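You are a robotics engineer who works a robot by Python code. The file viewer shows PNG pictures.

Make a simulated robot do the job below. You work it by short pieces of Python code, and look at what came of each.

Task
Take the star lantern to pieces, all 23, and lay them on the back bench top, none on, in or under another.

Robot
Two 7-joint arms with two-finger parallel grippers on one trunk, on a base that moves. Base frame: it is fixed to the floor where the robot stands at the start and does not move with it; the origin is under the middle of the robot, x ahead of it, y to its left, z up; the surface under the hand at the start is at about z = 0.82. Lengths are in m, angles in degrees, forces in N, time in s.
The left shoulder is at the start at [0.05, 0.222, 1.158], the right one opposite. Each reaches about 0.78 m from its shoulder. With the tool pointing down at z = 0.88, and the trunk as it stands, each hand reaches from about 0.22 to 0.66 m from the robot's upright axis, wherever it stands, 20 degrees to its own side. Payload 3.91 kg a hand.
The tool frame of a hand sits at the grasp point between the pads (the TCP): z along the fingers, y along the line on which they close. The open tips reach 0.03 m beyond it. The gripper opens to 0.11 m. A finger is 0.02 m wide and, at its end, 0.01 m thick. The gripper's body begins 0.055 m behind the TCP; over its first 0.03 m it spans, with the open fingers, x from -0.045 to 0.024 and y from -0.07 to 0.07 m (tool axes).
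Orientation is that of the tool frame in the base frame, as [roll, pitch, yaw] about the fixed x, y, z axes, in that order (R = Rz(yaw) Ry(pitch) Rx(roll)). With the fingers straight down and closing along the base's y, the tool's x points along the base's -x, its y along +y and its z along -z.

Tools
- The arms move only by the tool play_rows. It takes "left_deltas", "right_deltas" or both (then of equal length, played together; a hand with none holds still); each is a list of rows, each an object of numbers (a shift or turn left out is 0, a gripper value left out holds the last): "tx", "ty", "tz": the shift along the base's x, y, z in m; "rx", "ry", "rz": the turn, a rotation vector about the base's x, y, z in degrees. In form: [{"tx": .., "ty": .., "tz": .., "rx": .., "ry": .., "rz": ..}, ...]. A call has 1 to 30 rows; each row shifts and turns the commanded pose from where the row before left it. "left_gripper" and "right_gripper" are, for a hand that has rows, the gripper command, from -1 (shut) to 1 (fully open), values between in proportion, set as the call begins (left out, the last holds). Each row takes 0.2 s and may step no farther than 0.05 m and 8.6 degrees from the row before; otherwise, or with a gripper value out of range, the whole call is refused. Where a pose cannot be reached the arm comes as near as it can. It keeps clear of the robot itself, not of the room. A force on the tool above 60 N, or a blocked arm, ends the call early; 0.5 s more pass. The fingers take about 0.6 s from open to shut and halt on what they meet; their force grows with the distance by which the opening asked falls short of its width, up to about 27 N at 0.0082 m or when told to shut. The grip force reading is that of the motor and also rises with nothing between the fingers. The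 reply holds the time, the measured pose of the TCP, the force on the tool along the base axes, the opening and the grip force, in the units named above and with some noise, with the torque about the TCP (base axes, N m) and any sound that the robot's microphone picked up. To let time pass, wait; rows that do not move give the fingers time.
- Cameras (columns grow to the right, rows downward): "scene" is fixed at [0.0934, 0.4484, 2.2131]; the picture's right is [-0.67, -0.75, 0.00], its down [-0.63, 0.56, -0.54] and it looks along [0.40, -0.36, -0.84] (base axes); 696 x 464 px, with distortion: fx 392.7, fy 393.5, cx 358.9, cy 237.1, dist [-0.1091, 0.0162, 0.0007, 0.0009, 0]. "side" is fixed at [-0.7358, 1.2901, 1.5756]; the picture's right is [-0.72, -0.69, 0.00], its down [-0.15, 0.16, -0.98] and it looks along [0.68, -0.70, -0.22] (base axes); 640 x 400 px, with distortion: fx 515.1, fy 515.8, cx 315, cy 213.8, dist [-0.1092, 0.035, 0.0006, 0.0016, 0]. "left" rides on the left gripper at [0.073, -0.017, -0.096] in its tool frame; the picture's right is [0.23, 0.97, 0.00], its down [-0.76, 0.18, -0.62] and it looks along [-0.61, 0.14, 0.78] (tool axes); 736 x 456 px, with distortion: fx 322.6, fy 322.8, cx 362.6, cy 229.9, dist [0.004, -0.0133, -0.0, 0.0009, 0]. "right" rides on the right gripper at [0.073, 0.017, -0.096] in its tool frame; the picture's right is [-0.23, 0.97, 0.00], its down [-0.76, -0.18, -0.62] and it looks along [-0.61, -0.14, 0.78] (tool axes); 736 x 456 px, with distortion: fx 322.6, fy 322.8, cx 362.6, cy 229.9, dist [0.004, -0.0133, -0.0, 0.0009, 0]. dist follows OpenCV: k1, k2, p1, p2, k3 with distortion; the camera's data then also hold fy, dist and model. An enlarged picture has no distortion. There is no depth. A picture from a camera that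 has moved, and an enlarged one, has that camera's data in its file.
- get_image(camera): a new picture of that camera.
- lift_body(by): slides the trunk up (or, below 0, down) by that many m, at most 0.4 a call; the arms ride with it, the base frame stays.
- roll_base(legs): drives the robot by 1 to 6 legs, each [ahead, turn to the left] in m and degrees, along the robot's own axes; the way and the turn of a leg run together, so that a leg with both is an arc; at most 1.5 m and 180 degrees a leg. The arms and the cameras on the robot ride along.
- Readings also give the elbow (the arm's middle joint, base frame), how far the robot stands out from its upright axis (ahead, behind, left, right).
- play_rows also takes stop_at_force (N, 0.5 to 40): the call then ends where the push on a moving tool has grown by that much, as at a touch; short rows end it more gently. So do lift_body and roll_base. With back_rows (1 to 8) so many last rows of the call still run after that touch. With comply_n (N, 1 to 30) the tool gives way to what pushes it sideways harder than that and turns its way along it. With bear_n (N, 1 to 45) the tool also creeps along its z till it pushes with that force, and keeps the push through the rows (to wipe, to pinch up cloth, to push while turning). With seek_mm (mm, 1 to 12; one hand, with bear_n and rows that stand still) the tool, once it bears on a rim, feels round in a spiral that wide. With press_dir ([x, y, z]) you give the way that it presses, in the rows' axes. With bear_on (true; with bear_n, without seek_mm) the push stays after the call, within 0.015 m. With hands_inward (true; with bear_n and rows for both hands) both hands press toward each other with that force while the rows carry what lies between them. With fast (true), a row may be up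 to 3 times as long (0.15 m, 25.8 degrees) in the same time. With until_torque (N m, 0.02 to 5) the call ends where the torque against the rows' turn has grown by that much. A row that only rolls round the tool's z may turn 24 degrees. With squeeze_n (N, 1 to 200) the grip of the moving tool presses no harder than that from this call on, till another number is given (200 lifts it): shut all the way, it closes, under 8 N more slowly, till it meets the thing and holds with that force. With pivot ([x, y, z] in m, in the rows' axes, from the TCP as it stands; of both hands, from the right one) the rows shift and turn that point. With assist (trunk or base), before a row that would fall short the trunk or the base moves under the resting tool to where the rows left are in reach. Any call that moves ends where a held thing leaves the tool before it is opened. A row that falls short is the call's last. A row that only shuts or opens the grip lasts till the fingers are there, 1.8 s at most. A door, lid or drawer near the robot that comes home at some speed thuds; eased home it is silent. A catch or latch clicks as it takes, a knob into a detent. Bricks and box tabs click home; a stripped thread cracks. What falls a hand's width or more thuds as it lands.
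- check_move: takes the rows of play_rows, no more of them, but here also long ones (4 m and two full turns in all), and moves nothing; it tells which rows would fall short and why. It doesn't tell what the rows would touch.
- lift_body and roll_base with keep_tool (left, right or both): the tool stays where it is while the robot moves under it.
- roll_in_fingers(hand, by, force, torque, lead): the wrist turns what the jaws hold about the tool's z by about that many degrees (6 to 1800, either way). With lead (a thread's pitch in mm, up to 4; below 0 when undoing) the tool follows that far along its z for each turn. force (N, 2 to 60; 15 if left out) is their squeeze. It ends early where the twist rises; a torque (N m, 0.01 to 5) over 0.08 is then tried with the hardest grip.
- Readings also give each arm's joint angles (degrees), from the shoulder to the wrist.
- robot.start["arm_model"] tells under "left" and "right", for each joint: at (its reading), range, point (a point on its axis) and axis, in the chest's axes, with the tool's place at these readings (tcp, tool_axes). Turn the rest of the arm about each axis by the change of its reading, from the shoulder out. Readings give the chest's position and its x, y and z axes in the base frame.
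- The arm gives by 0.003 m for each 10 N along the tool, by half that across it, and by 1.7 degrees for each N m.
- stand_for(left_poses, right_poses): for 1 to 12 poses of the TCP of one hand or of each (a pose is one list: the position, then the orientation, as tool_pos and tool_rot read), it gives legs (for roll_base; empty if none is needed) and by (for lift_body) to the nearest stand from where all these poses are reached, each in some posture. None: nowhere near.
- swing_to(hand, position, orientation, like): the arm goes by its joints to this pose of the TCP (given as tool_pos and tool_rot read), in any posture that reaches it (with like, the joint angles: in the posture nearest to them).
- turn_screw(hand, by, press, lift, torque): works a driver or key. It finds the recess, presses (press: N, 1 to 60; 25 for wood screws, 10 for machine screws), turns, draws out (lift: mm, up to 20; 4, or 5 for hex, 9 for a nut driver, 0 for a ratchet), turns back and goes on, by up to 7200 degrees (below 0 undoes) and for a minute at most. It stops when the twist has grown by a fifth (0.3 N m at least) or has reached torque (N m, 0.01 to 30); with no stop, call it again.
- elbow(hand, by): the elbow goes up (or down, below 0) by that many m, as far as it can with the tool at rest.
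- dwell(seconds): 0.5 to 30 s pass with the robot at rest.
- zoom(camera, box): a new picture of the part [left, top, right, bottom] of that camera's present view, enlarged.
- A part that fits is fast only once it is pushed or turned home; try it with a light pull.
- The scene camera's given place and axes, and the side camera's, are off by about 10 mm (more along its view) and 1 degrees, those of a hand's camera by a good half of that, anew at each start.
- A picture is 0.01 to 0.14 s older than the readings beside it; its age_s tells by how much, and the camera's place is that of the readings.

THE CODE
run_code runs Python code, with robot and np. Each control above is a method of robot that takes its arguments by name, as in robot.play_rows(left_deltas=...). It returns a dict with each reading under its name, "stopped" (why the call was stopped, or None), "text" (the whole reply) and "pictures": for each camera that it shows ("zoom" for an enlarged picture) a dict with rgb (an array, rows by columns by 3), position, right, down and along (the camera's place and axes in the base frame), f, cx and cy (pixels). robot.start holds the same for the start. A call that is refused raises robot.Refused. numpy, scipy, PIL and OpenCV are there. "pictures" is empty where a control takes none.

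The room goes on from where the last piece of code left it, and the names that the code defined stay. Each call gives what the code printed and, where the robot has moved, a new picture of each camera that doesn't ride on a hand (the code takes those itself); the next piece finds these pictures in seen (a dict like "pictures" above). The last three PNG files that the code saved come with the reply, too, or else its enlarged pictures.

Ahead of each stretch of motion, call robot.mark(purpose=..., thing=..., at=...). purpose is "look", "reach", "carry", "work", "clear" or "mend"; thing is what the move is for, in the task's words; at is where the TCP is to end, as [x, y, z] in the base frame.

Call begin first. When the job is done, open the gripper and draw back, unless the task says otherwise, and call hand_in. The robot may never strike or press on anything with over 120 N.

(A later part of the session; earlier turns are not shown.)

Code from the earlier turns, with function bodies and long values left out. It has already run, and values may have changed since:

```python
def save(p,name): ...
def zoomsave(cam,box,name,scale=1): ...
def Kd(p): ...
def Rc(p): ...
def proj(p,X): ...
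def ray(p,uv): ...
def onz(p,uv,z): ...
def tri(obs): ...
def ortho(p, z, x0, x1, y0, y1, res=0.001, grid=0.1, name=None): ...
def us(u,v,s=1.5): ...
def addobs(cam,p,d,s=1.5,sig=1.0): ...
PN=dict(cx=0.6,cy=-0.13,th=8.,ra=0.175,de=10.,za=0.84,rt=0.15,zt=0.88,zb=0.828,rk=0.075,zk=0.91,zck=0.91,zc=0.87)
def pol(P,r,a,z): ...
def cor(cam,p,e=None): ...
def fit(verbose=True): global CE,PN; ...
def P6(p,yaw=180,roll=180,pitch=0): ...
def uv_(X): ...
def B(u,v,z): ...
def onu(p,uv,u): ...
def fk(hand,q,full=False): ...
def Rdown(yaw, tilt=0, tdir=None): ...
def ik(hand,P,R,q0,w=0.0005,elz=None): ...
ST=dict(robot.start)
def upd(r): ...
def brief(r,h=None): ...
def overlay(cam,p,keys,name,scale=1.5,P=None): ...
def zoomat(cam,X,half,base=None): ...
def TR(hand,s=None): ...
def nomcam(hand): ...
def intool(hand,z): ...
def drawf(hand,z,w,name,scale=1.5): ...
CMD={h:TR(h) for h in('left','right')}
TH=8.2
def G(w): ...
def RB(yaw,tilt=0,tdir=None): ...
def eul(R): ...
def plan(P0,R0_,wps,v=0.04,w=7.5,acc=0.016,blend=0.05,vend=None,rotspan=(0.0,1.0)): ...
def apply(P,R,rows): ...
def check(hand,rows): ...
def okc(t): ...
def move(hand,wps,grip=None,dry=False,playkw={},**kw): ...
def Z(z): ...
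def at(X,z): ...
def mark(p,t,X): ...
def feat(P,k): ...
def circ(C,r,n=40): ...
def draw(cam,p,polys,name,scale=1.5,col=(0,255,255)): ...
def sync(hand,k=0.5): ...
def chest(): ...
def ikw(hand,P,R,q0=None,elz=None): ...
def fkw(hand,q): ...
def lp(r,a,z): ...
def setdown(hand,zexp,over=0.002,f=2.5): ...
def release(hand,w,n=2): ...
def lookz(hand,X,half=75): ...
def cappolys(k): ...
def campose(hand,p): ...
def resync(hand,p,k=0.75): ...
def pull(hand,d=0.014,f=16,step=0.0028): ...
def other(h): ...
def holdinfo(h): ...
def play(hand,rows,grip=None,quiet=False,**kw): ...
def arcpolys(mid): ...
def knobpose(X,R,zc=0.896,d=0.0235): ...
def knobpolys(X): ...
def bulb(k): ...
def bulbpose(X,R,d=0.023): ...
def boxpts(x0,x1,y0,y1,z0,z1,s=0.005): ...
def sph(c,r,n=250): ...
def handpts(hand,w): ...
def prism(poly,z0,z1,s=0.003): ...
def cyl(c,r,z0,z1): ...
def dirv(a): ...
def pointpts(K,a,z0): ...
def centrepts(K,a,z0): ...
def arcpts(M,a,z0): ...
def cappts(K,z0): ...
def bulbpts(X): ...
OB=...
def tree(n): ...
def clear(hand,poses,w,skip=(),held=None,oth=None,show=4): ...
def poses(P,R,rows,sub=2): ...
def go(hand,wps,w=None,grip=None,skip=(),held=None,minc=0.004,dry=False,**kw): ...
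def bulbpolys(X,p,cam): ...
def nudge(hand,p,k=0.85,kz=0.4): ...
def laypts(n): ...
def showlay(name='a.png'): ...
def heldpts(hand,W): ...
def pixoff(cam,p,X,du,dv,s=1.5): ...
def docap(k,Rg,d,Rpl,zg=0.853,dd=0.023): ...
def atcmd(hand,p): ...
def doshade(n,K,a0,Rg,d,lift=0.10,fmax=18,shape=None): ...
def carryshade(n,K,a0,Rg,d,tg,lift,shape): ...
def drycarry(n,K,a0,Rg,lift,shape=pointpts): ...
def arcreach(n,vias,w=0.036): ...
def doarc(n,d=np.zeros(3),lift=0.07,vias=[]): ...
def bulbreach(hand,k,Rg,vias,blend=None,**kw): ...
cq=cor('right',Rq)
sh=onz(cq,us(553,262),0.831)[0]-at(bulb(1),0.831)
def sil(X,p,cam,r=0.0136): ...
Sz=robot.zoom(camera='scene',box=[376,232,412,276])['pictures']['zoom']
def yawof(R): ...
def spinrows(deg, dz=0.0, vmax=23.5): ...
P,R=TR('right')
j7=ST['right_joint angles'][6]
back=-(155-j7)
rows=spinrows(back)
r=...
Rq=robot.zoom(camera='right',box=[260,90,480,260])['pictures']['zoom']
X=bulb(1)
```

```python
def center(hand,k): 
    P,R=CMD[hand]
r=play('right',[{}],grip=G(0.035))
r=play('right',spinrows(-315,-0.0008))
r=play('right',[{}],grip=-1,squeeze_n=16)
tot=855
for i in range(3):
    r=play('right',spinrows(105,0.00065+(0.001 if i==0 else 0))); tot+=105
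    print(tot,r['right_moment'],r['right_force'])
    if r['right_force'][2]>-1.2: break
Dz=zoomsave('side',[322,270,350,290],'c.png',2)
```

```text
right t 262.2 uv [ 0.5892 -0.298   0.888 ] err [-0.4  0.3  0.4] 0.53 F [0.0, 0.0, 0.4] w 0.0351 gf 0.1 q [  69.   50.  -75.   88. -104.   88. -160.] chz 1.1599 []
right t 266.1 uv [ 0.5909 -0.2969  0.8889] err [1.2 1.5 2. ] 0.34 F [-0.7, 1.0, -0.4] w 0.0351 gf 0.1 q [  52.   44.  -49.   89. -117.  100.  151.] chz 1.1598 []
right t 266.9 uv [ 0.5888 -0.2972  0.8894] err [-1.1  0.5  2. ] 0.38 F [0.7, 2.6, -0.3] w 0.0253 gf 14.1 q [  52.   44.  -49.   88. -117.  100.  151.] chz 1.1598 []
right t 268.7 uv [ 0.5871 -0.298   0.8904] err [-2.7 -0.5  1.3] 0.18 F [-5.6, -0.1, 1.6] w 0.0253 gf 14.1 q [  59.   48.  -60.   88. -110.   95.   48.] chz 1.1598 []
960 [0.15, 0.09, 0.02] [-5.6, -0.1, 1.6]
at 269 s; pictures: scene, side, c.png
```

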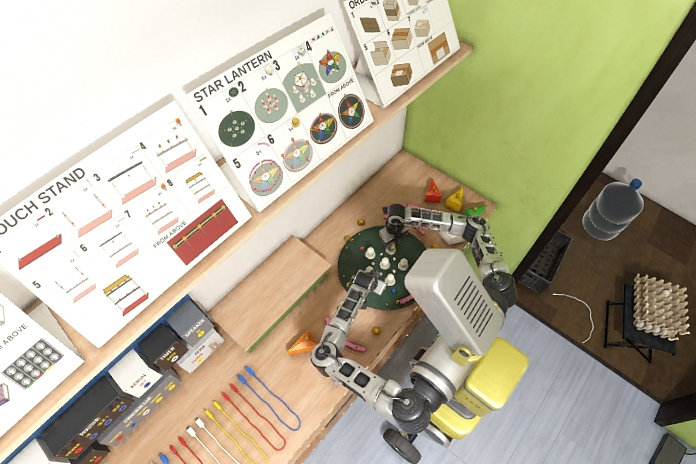

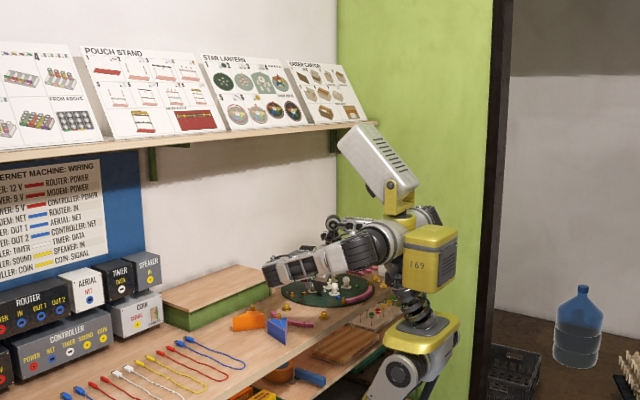

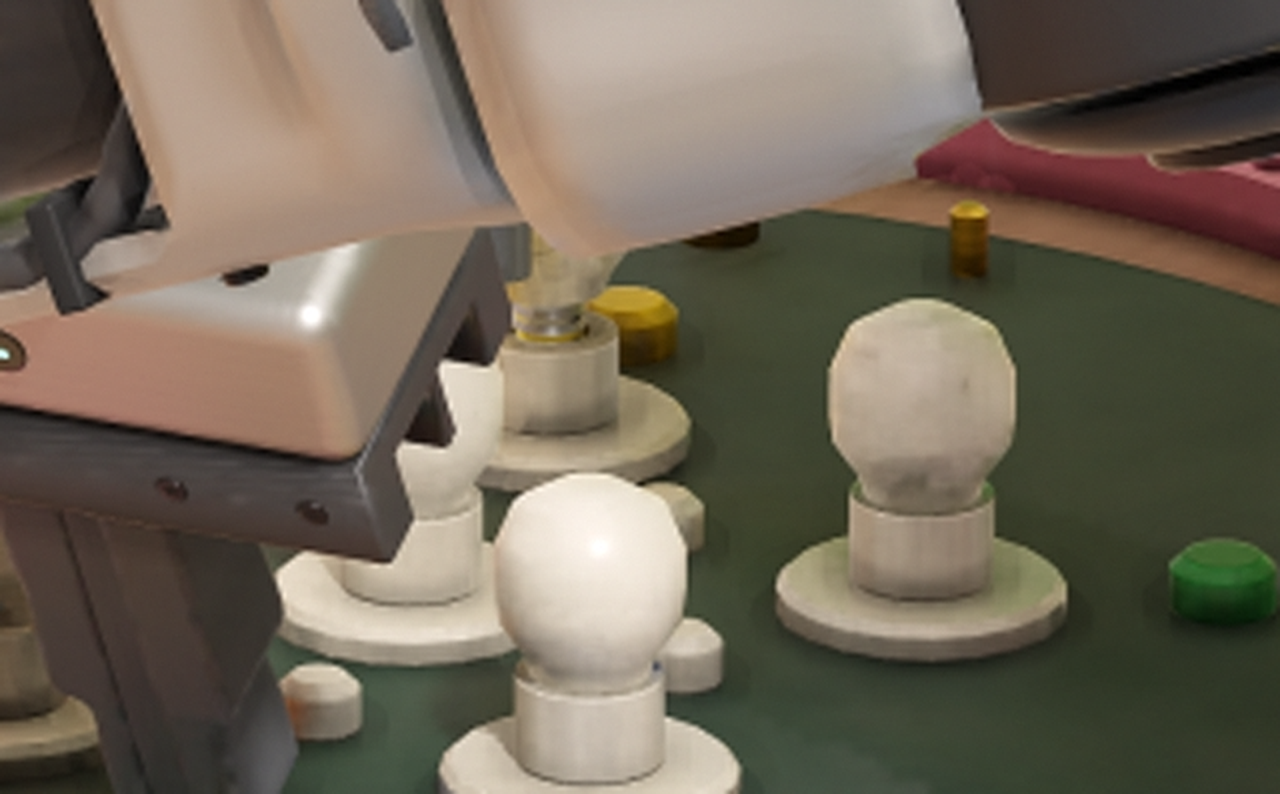

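```python
r=play('right',[dict(tx=-0.0007,tz=0.001)]+[dict(tz=0.0015)]*3,stop_at_force=7)
print(r['right_moment'],r['right_force'])
Dz=zoomsave('side',[322,270,350,290],'c.png',2)
Rq=zoomsave('right',[260,90,480,260],'a.png',1.5)
```

```text
right t 270.1 uv [ 0.5872 -0.2981  0.8905] err [-1.9 -0.6 -0. ] 0.39 F [-1.1, 0.3, 0.8] w 0.0254 gf 16.1 q [  59.   48.  -60.   88. -110.   96.   48.] chz 1.16 ['stopped in row 4 (right hand): the force on the tool changed by as much as was asked; the commanded pose now l']
[0.02, 0.07, 0.0] [-1.1, 0.3, 0.8]
at 270 s; pictures: scene, side, c.png, a.png
```

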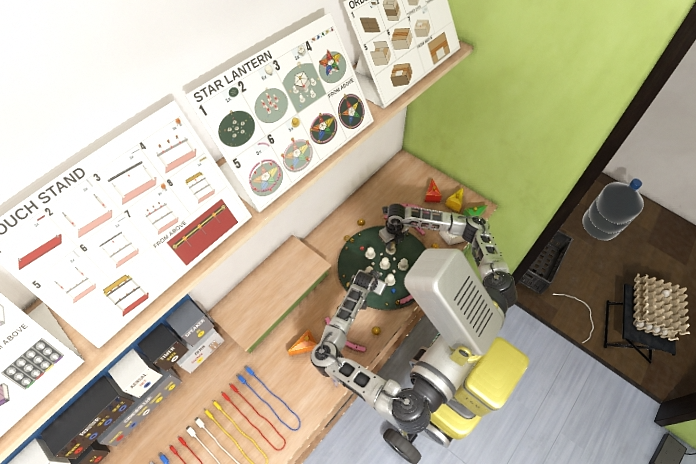

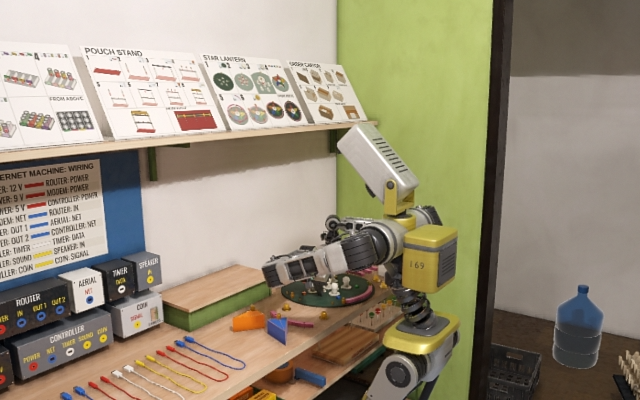

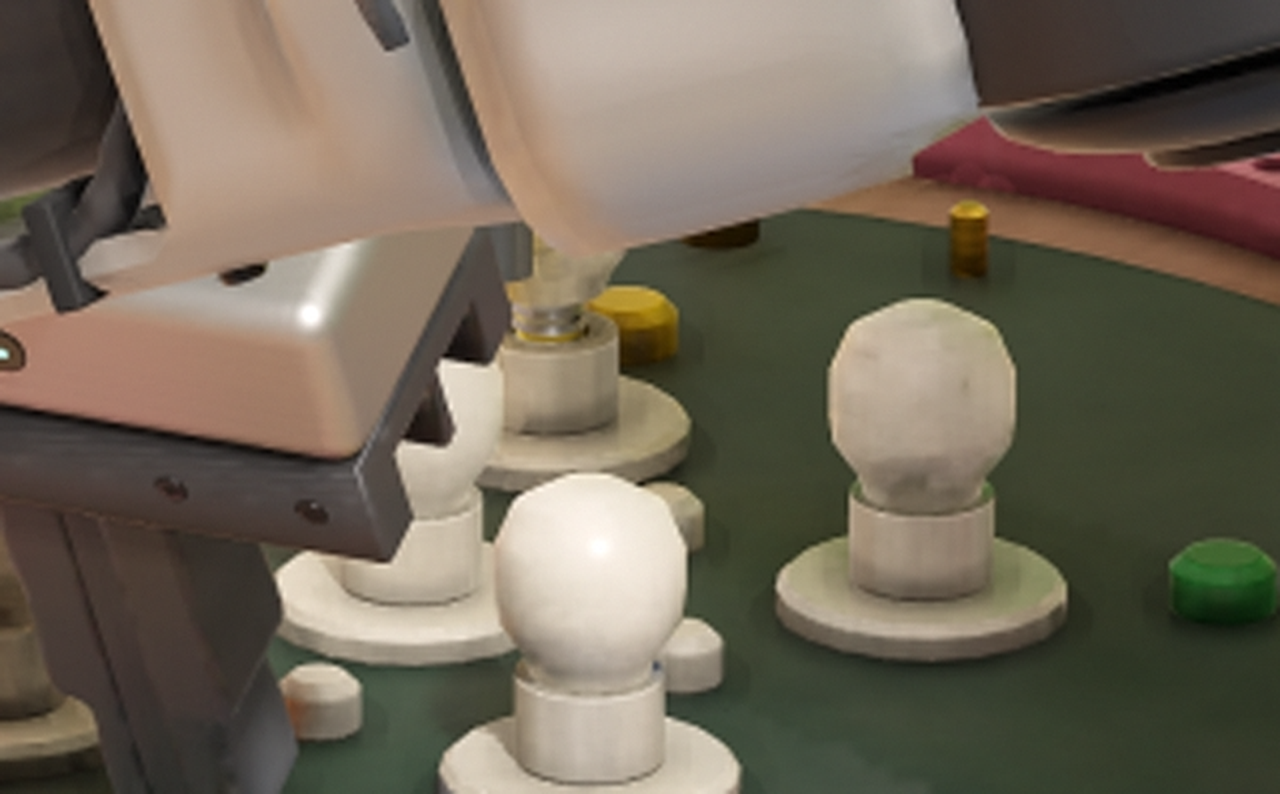

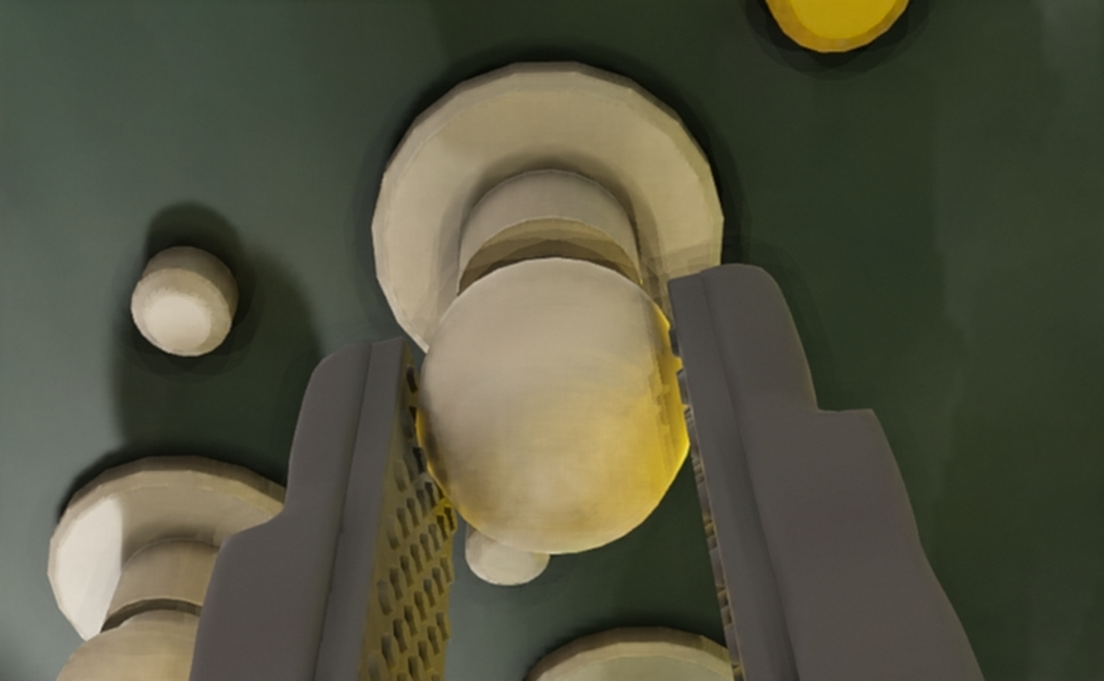

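```python
r=play('right',spinrows(205,0.0022)); tot+=205
print(tot,r['right_moment'],r['right_force'])
Dz=zoomsave('side',[322,270,350,290],'c.png',2)
```

```text
right t 272.6 uv [ 0.591  -0.2973  0.891 ] err [ 2.3  0.9 -1.7] 0.23 F [3.4, 1.0, -0.1] w 0.0254 gf 16.1 q [  69.   50.  -74.   88. -104.   89. -155.] chz 1.1598 []
1165 [0.03, -0.1, 0.04] [3.4, 1.0, -0.1]
at 273 s; pictures: scene, side, c.png
```

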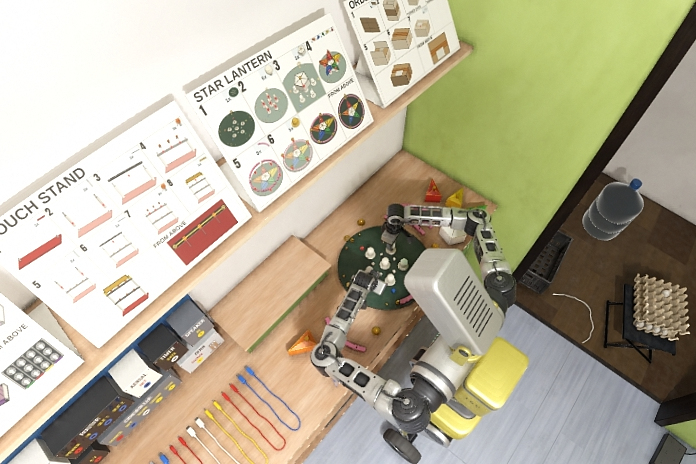

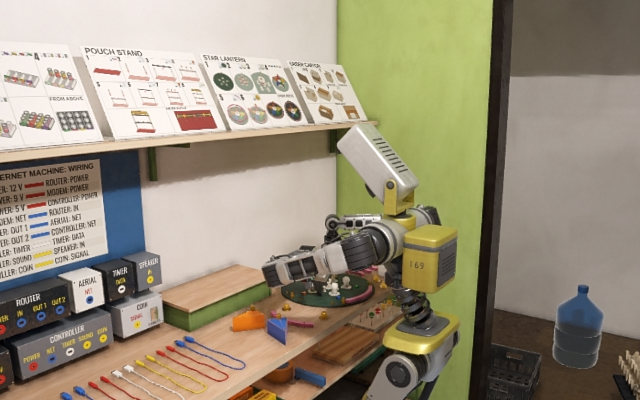

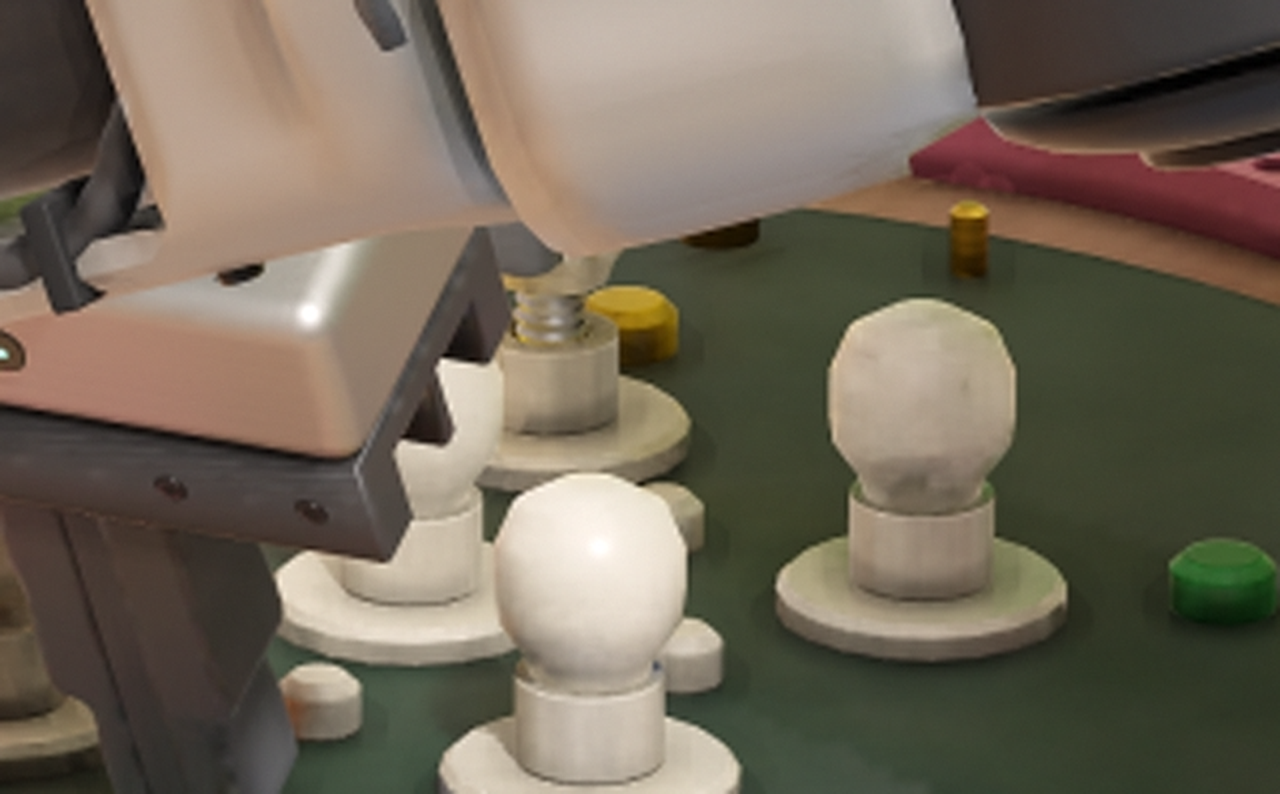

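```python
r=play('right',[dict(tx=0.0004,tz=0.0015)]+[dict(tz=0.0022)]*4,stop_at_force=7)
print(r['right_moment'],r['right_force'])
Dz=zoomsave('side',[322,266,350,286],'c.png',2)
Rq=zoomsave('right',[260,90,480,260],'a.png',1.5)
```

```text
right t 274.0 uv [ 0.5904 -0.2989  0.9017] err [ 1.5 -0.7 -1.3] 0.23 F [0.4, -0.1, 1.2] w 0.0254 gf 16.0 q [  70.   51.  -74.   89. -103.   90. -154.] chz 1.1598 []
[-0.01, -0.02, 0.0] [0.4, -0.1, 1.2]
at 274 s; pictures: scene, side, c.png, a.png
```

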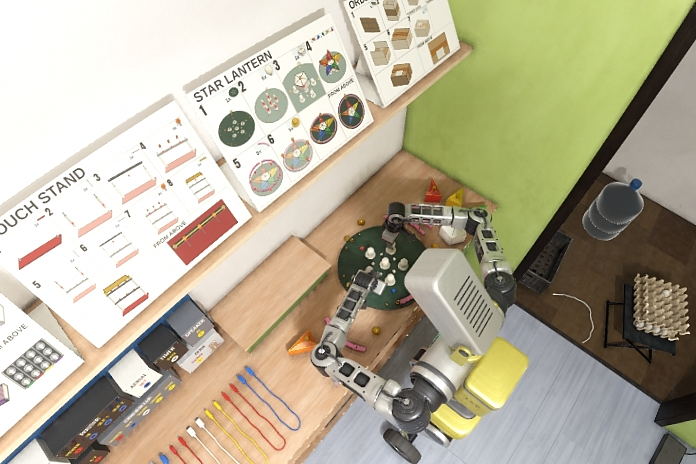

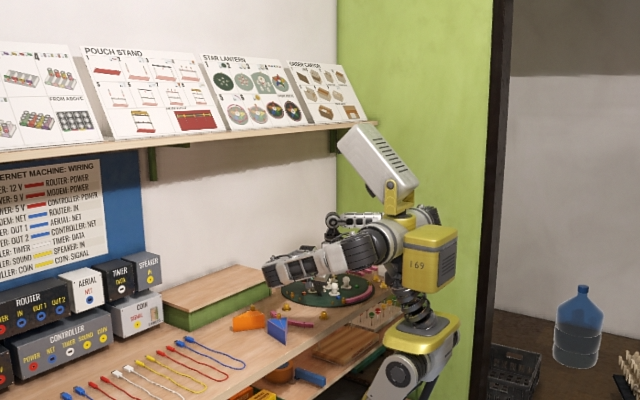

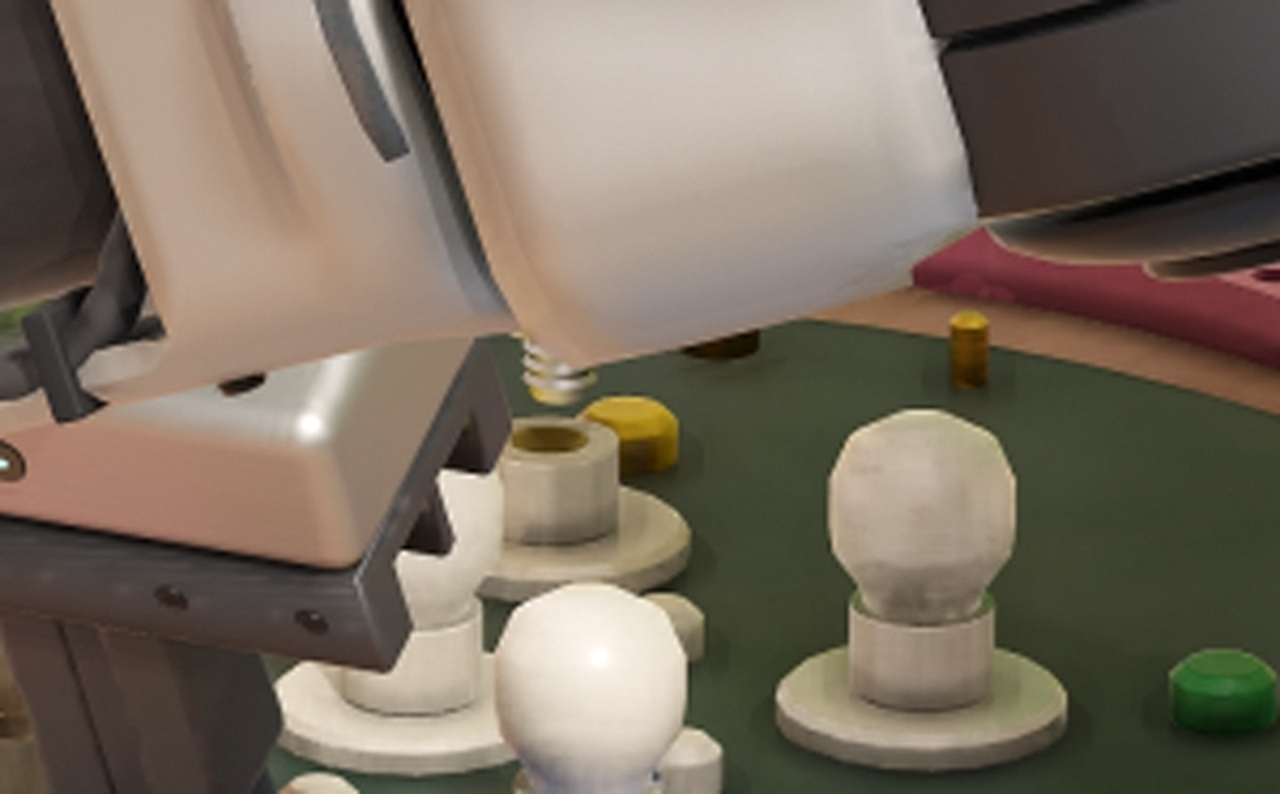

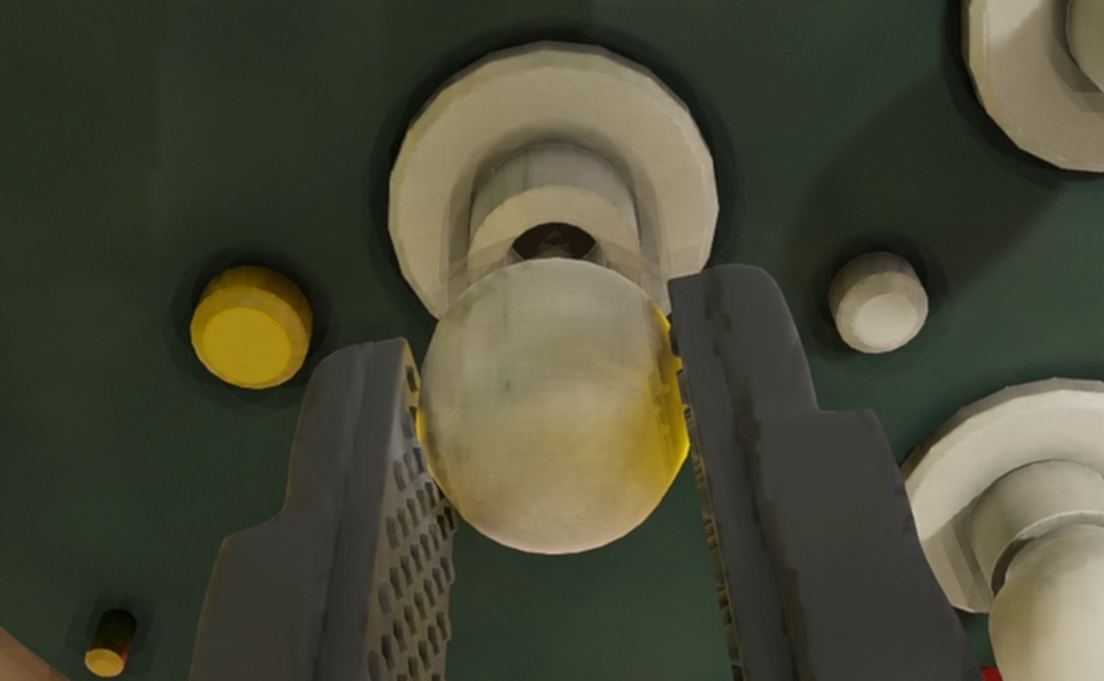

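```python
OB.pop('bulb1',None)
for k in range(5):
    OB['peg%d'%k]=cyl(lp(.112,-72*k,0),.008,.828,.836)
    for s in(1,-1): OB['pin%d%+d'%(k,s)]=cyl(feat(PN,('pin',k,s)),.003,.828,.840)
SPOT=[(.742,-.60,-26),(.782,-.52,-25),(.808,-.44,-24),(.83,-.36,-18),(.83,-.27,6),(.822,-.17,8)]
TILT=44
heldb=np.vstack([sph([0,0,.022],.0135,100),boxpts(-.005,.005,-.005,.005,.035,.050,.003)])
def spotpose(i,h=0.0165):
    u,v,y=SPOT[i]; R=RB(y,TILT); return B(u,v,0.82+h)-R[:,2]*0.022,R
for i in range(6):
    PP,RR=spotpose(i); q,e,el=ikw('right',PP,RR,[70,40,-70,60,-110,50,-140],elz=1.06); print(i,np.round(q),round(e,4))
    clear('right',[(PP,RR)],0.034,show=5)
```

```text
0 [  61.   45.  -62.   31. -116.   33. -166.] 0.0
  clearance: [('fing', 'bench', 3, 0), ('body', 'arc1', 9, 0), ('body', 'point0', 12, 0), ('body', 'arc4', 15, 0), ('body', 'bench', 20, 0)]
1 [  64.   39.  -68.   34. -127.   36. -149.] 0.0
  clearance: [('fing', 'bench', 3, 0), ('body', 'arc0', 9, 0), ('body', 'bench', 20, 0), ('body', 'arc1', 24, 0), ('body', 'post1', 29, 0)]
2 [  66.   32.  -73.   37. -134.   40. -136.] 0.0
  clearance: [('fing', 'bench', 3, 0), ('body', 'pin1+1', 9, 0), ('body', 'bench', 12, 0), ('body', 'arc0', 33, 0), ('body', 'post1', 34, 0)]
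3 [  68.   25.  -76.   36. -135.   40. -136.] 0.0
  clearance: [('fing', 'bench', 3, 0), ('body', 'bench', 12, 0), ('fing', 'cap0', 21, 0), ('body', 'pin0-1', 22, 0), ('body', 'cap0', 32, 0)]
4 [  68.   26.  -79.   43. -117.   34. -162.] 0.0
  clearance: [('fing', 'bench', 3, 0), ('body', 'bench', 12, 0), ('body', 'bulb0', 14, 0), ('body', 'peg0', 16, 0), ('body', 'socket0', 23, 0)]
5 [  69.   19.  -84.   48. -129.   37. -144.] 0.0
  clearance: [('fing', 'bench', 3, 0), ('body', 'bench', 12, 0), ('body', 'bulb0', 21, 0), ('body', 'post0', 26, 0), ('body', 'peg0', 28, 0)]
at 274 s; pictures: none, as the robot has not moved
```

```python
SPOT[0]=(.745,-.595,-30)
def laybulb(i,zup=0.945):
    PP,RR=spotpose(i); P=CMD['right'][0]
    mark('carry','star lantern bulb',PP)
    r=go('right',[at(P,zup),at(PP,zup-0.01),(PP+Z(0.016),RR)],held=heldb,blend=[0.028,0.05],rotspan=dict(a=0.03,b=0.02),v=0.04,acc=0.013,minc=0.002)
    r=play('right',[dict(tz=-0.004)]*2+[dict(tz=-0.002)]*4,stop_at_force=5)
    return r
r=laybulb(0)
Rq=zoomsave('right',[240,60,500,260],'a.png',1.5)
Sz=zoomsave('scene',[385,165,450,225],'b.png',1.5)
```

```text
clearance: [('held', 'socket1', 8, 0), ('held', 'bench', 9, 28), ('fing', 'bench', 19, 28), ('body', 'arc1', 25, 28)]
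right t 277.8 uv [ 0.7308 -0.5873  0.8672] err [-1.  -0.1 -1.1] 0.22 F [-0.3, -0.7, 0.3] w 0.0254 gf 16.0 q [  64.   47.  -68.   36. -122.   36. -152.] chz 1.1598 []
right t 279.5 uv [ 0.7317 -0.5887  0.8581] err [ 0.4 -1.3  0.1] 0.31 F [1.0, 1.0, 1.8] w 0.0254 gf 15.9 q [  63.   45.  -67.   33. -122.   35. -153.] chz 1.1598 ['stopped in row 6 (right hand): the force on the tool changed by as much as was asked; the commanded pose now l']
at 279 s; pictures: scene, side, a.png, b.png
```

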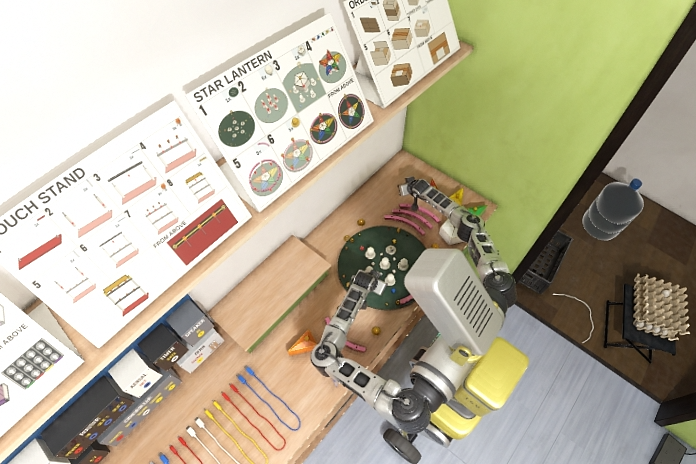

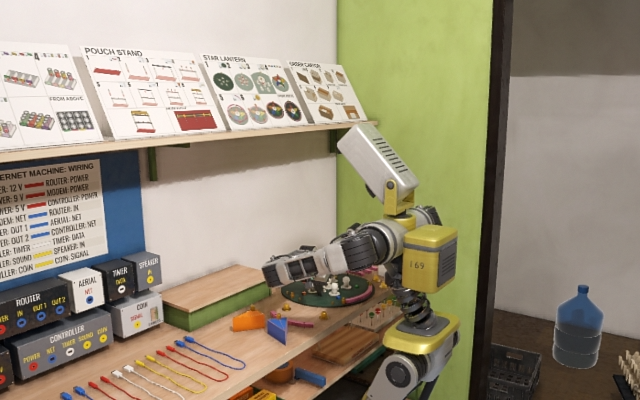

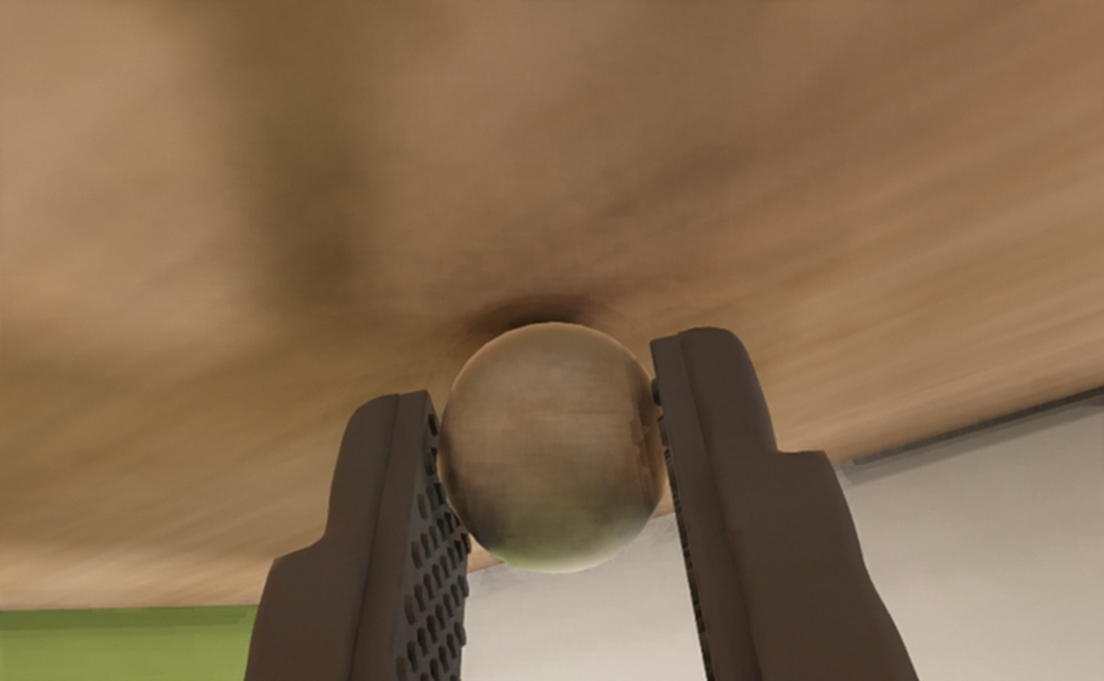

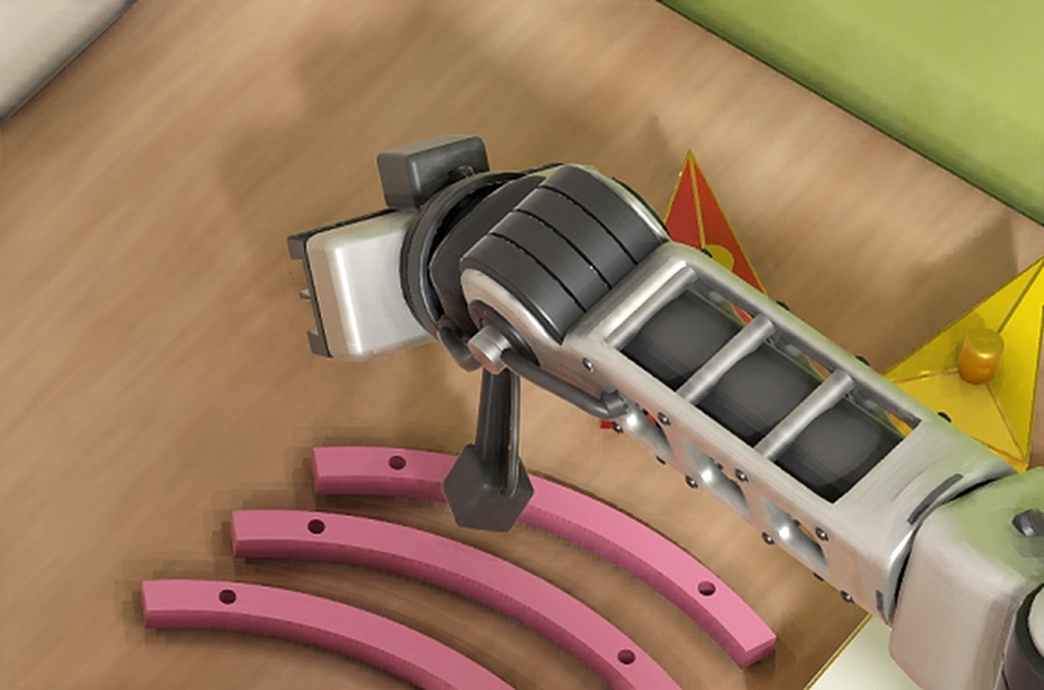

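```python
r=play('right',[{},dict(tz=-0.001)]+[dict(tz=-0.0015)]*3,grip=-1,squeeze_n=3,stop_at_force=6)
Rq=zoomsave('right',[240,60,500,260],'a.png',1.5)
```

```text
right t 281.0 uv [ 0.7318 -0.5873  0.8533] err [0.3 0.1 0.8] 0.2 F [-0.7, -0.1, 2.3] w 0.026 gf 4.4 q [  63.   44.  -67.   32. -121.   34. -154.] chz 1.1598 []
at 281 s; pictures: scene, side, a.png
```

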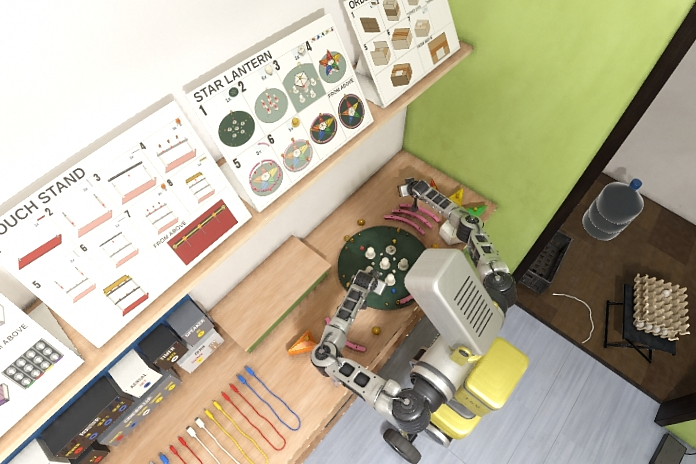

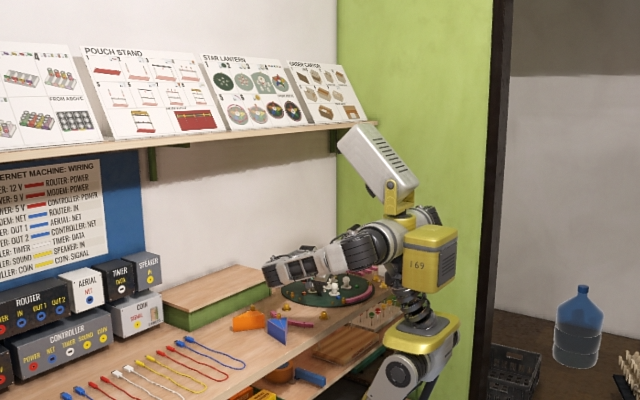

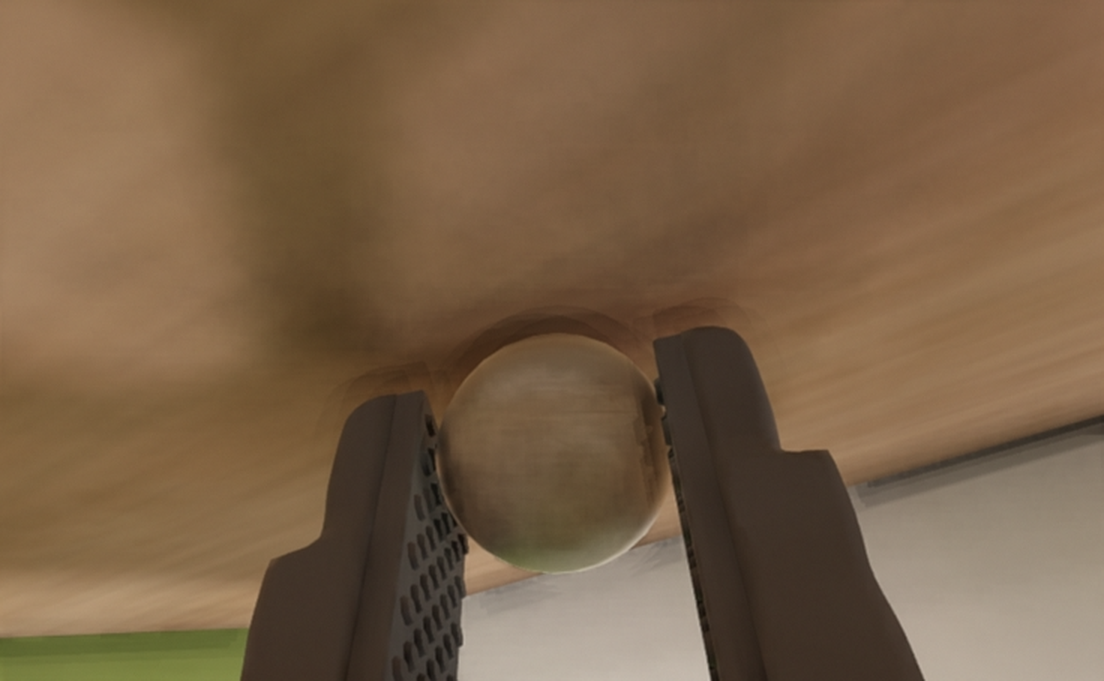

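```python
mark('clear','star lantern bulb',CMD['right'][0]+Z(0.04))
r=play('right',[{}]*2,grip=G(0.036),squeeze_n=16)
u,v,y=SPOT[0]; OB['laid0']=np.vstack([bulbpts(B(u,v,.8335)),sph(B(u,v,.827)+dirv(y)*.022,.007,50)])
Rq=zoomsave('right',[240,60,500,260],'a.png',1.5)
for k in(2,0,5,4,3):
    print(k); clear('right',[(bulb(k)+Z(0.022+z),RB(y)) for y in range(0,360,10) for z in(0,0.04)],0.036,skip=[n for n in OB],show=3)
```

```text
right t 281.7 uv [ 0.7322 -0.5875  0.8534] err [ 0.7 -0.1  0.9] 0.28 F [0.0, -1.0, 0.3] w 0.0357 gf 0.1 q [  63.   44.  -67.   32. -121.   34. -154.] chz 1.1598 []
2
  clearance: [('fing', 'bench', 24, 0), ('body', 'other', 29, 58)]
0
  clearance: [('body', 'other', 18, 62), ('fing', 'bench', 24, 0)]
5
  clearance: [('body', 'other', 1, 58), ('fing', 'bench', 24, 0), ('fing', 'other', 49, 70)]
4
  clearance: [('body', 'other', 0, 2), ('fing', 'other', 1, 37), ('fing', 'bench', 24, 0)]
3
  clearance: [('body', 'other', 0, 6), ('fing', 'other', 5, 35), ('fing', 'bench', 24, 0)]
at 282 s; pictures: scene, side, a.png
```

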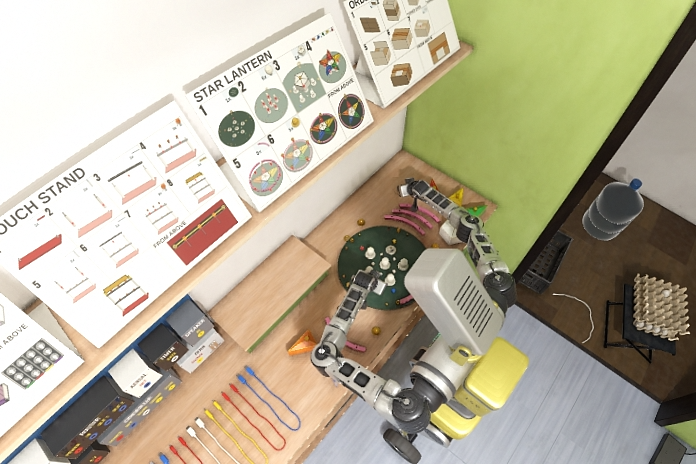

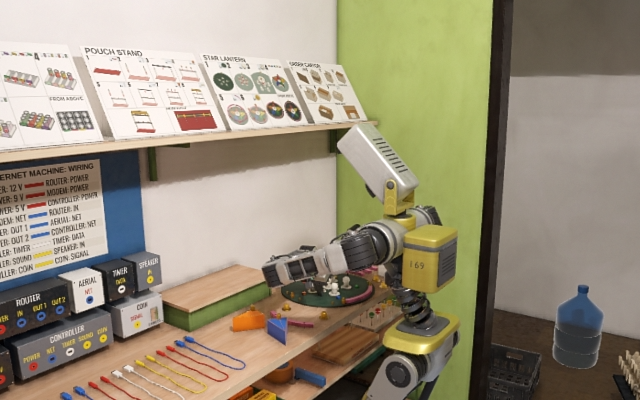

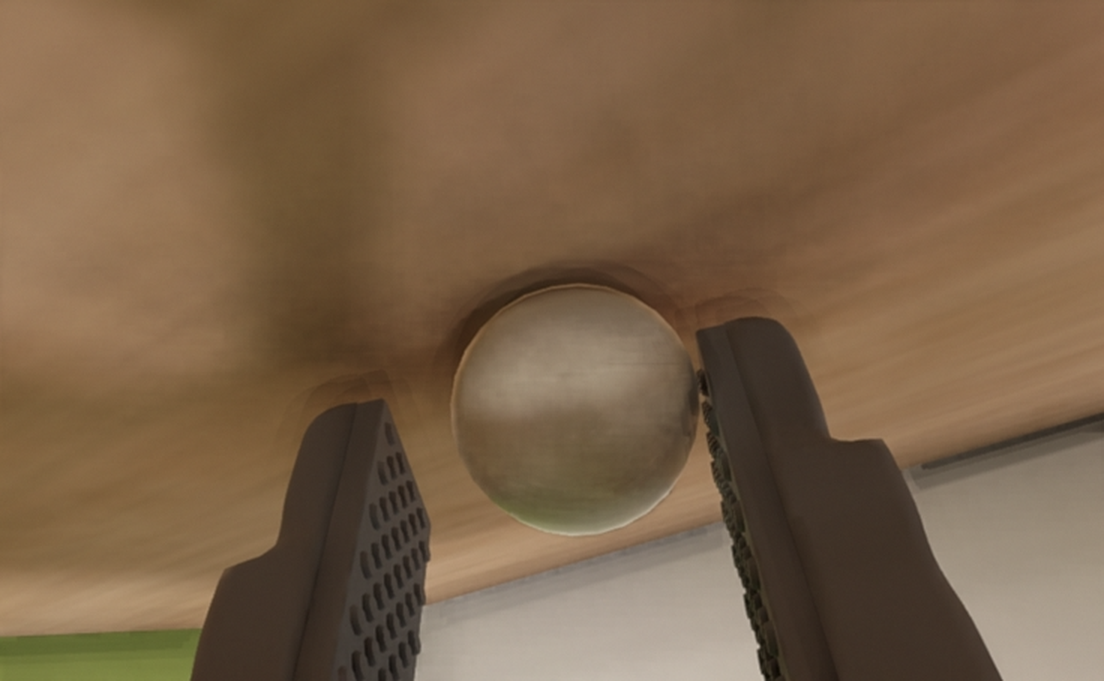

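```python
P=CMD['right'][0]
def bulbreach2(k,yaw,zup=0.945):
    P=CMD['right'][0]; Rg=RB(yaw); tg=bulb(k)+Z(0.022); mark('reach','star lantern bulb',tg)
    r=go('right',[at(P,zup),at(tg,0.96),(tg+Z(0.042),Rg)],grip=G(0.040),w=0.040,blend=[0.055,0.035],rotspan=dict(a=0.03,b=0.003),minc=0.001,v=0.045,w_=None) if False else None
    rows=plan(*CMD['right'],[at(P,zup),at(tg,0.96),(tg+Z(0.042),Rg)],blend=[0.055,0.035],rotspan=dict(a=0.03,b=0.003),v=0.045,w=8.3); assert len(rows)<=30
    c=clear('right',poses(*CMD['right'],rows),0.040); t=check('right',rows); print(len(rows),t); assert okc(t) and c>0.001
    play('right',rows,G(0.040))
    R3,Rq=lookz('right',bulb(k),90); Rq2=atcmd('right',Rq); draw('right',Rq2,bulbpolys(bulb(k),Rq2,'right'),'a.png'); print(campose('right',R3)[0]-CMD['right'][0])
    return Rq2
Rq2=bulbreach2(2,-150)
Sz=zoomsave('scene',[350,165,480,265],'b.png',1.5)
```

```text
clearance: [('fing', 'bench', 4, 0), ('fing', 'laid0', 6, 1), ('body', 'arc1', 9, 0), ('body', 'point0', 17, 0)]
19 every row is in reach
right t 286.8 uv [ 0.5063 -0.2713  0.9216] err [-0.2 -0.6 -2.4] 0.41 F [-0.4, 0.2, -0.7] w 0.0398 gf 0.1 q [  56.   57.  -58.  113. -105.   99.   18.] chz 1.1574 []
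[-0.00136745 -0.00138829 -0.0039691 ]
at 287 s; pictures: scene, side, a.png, b.png
```

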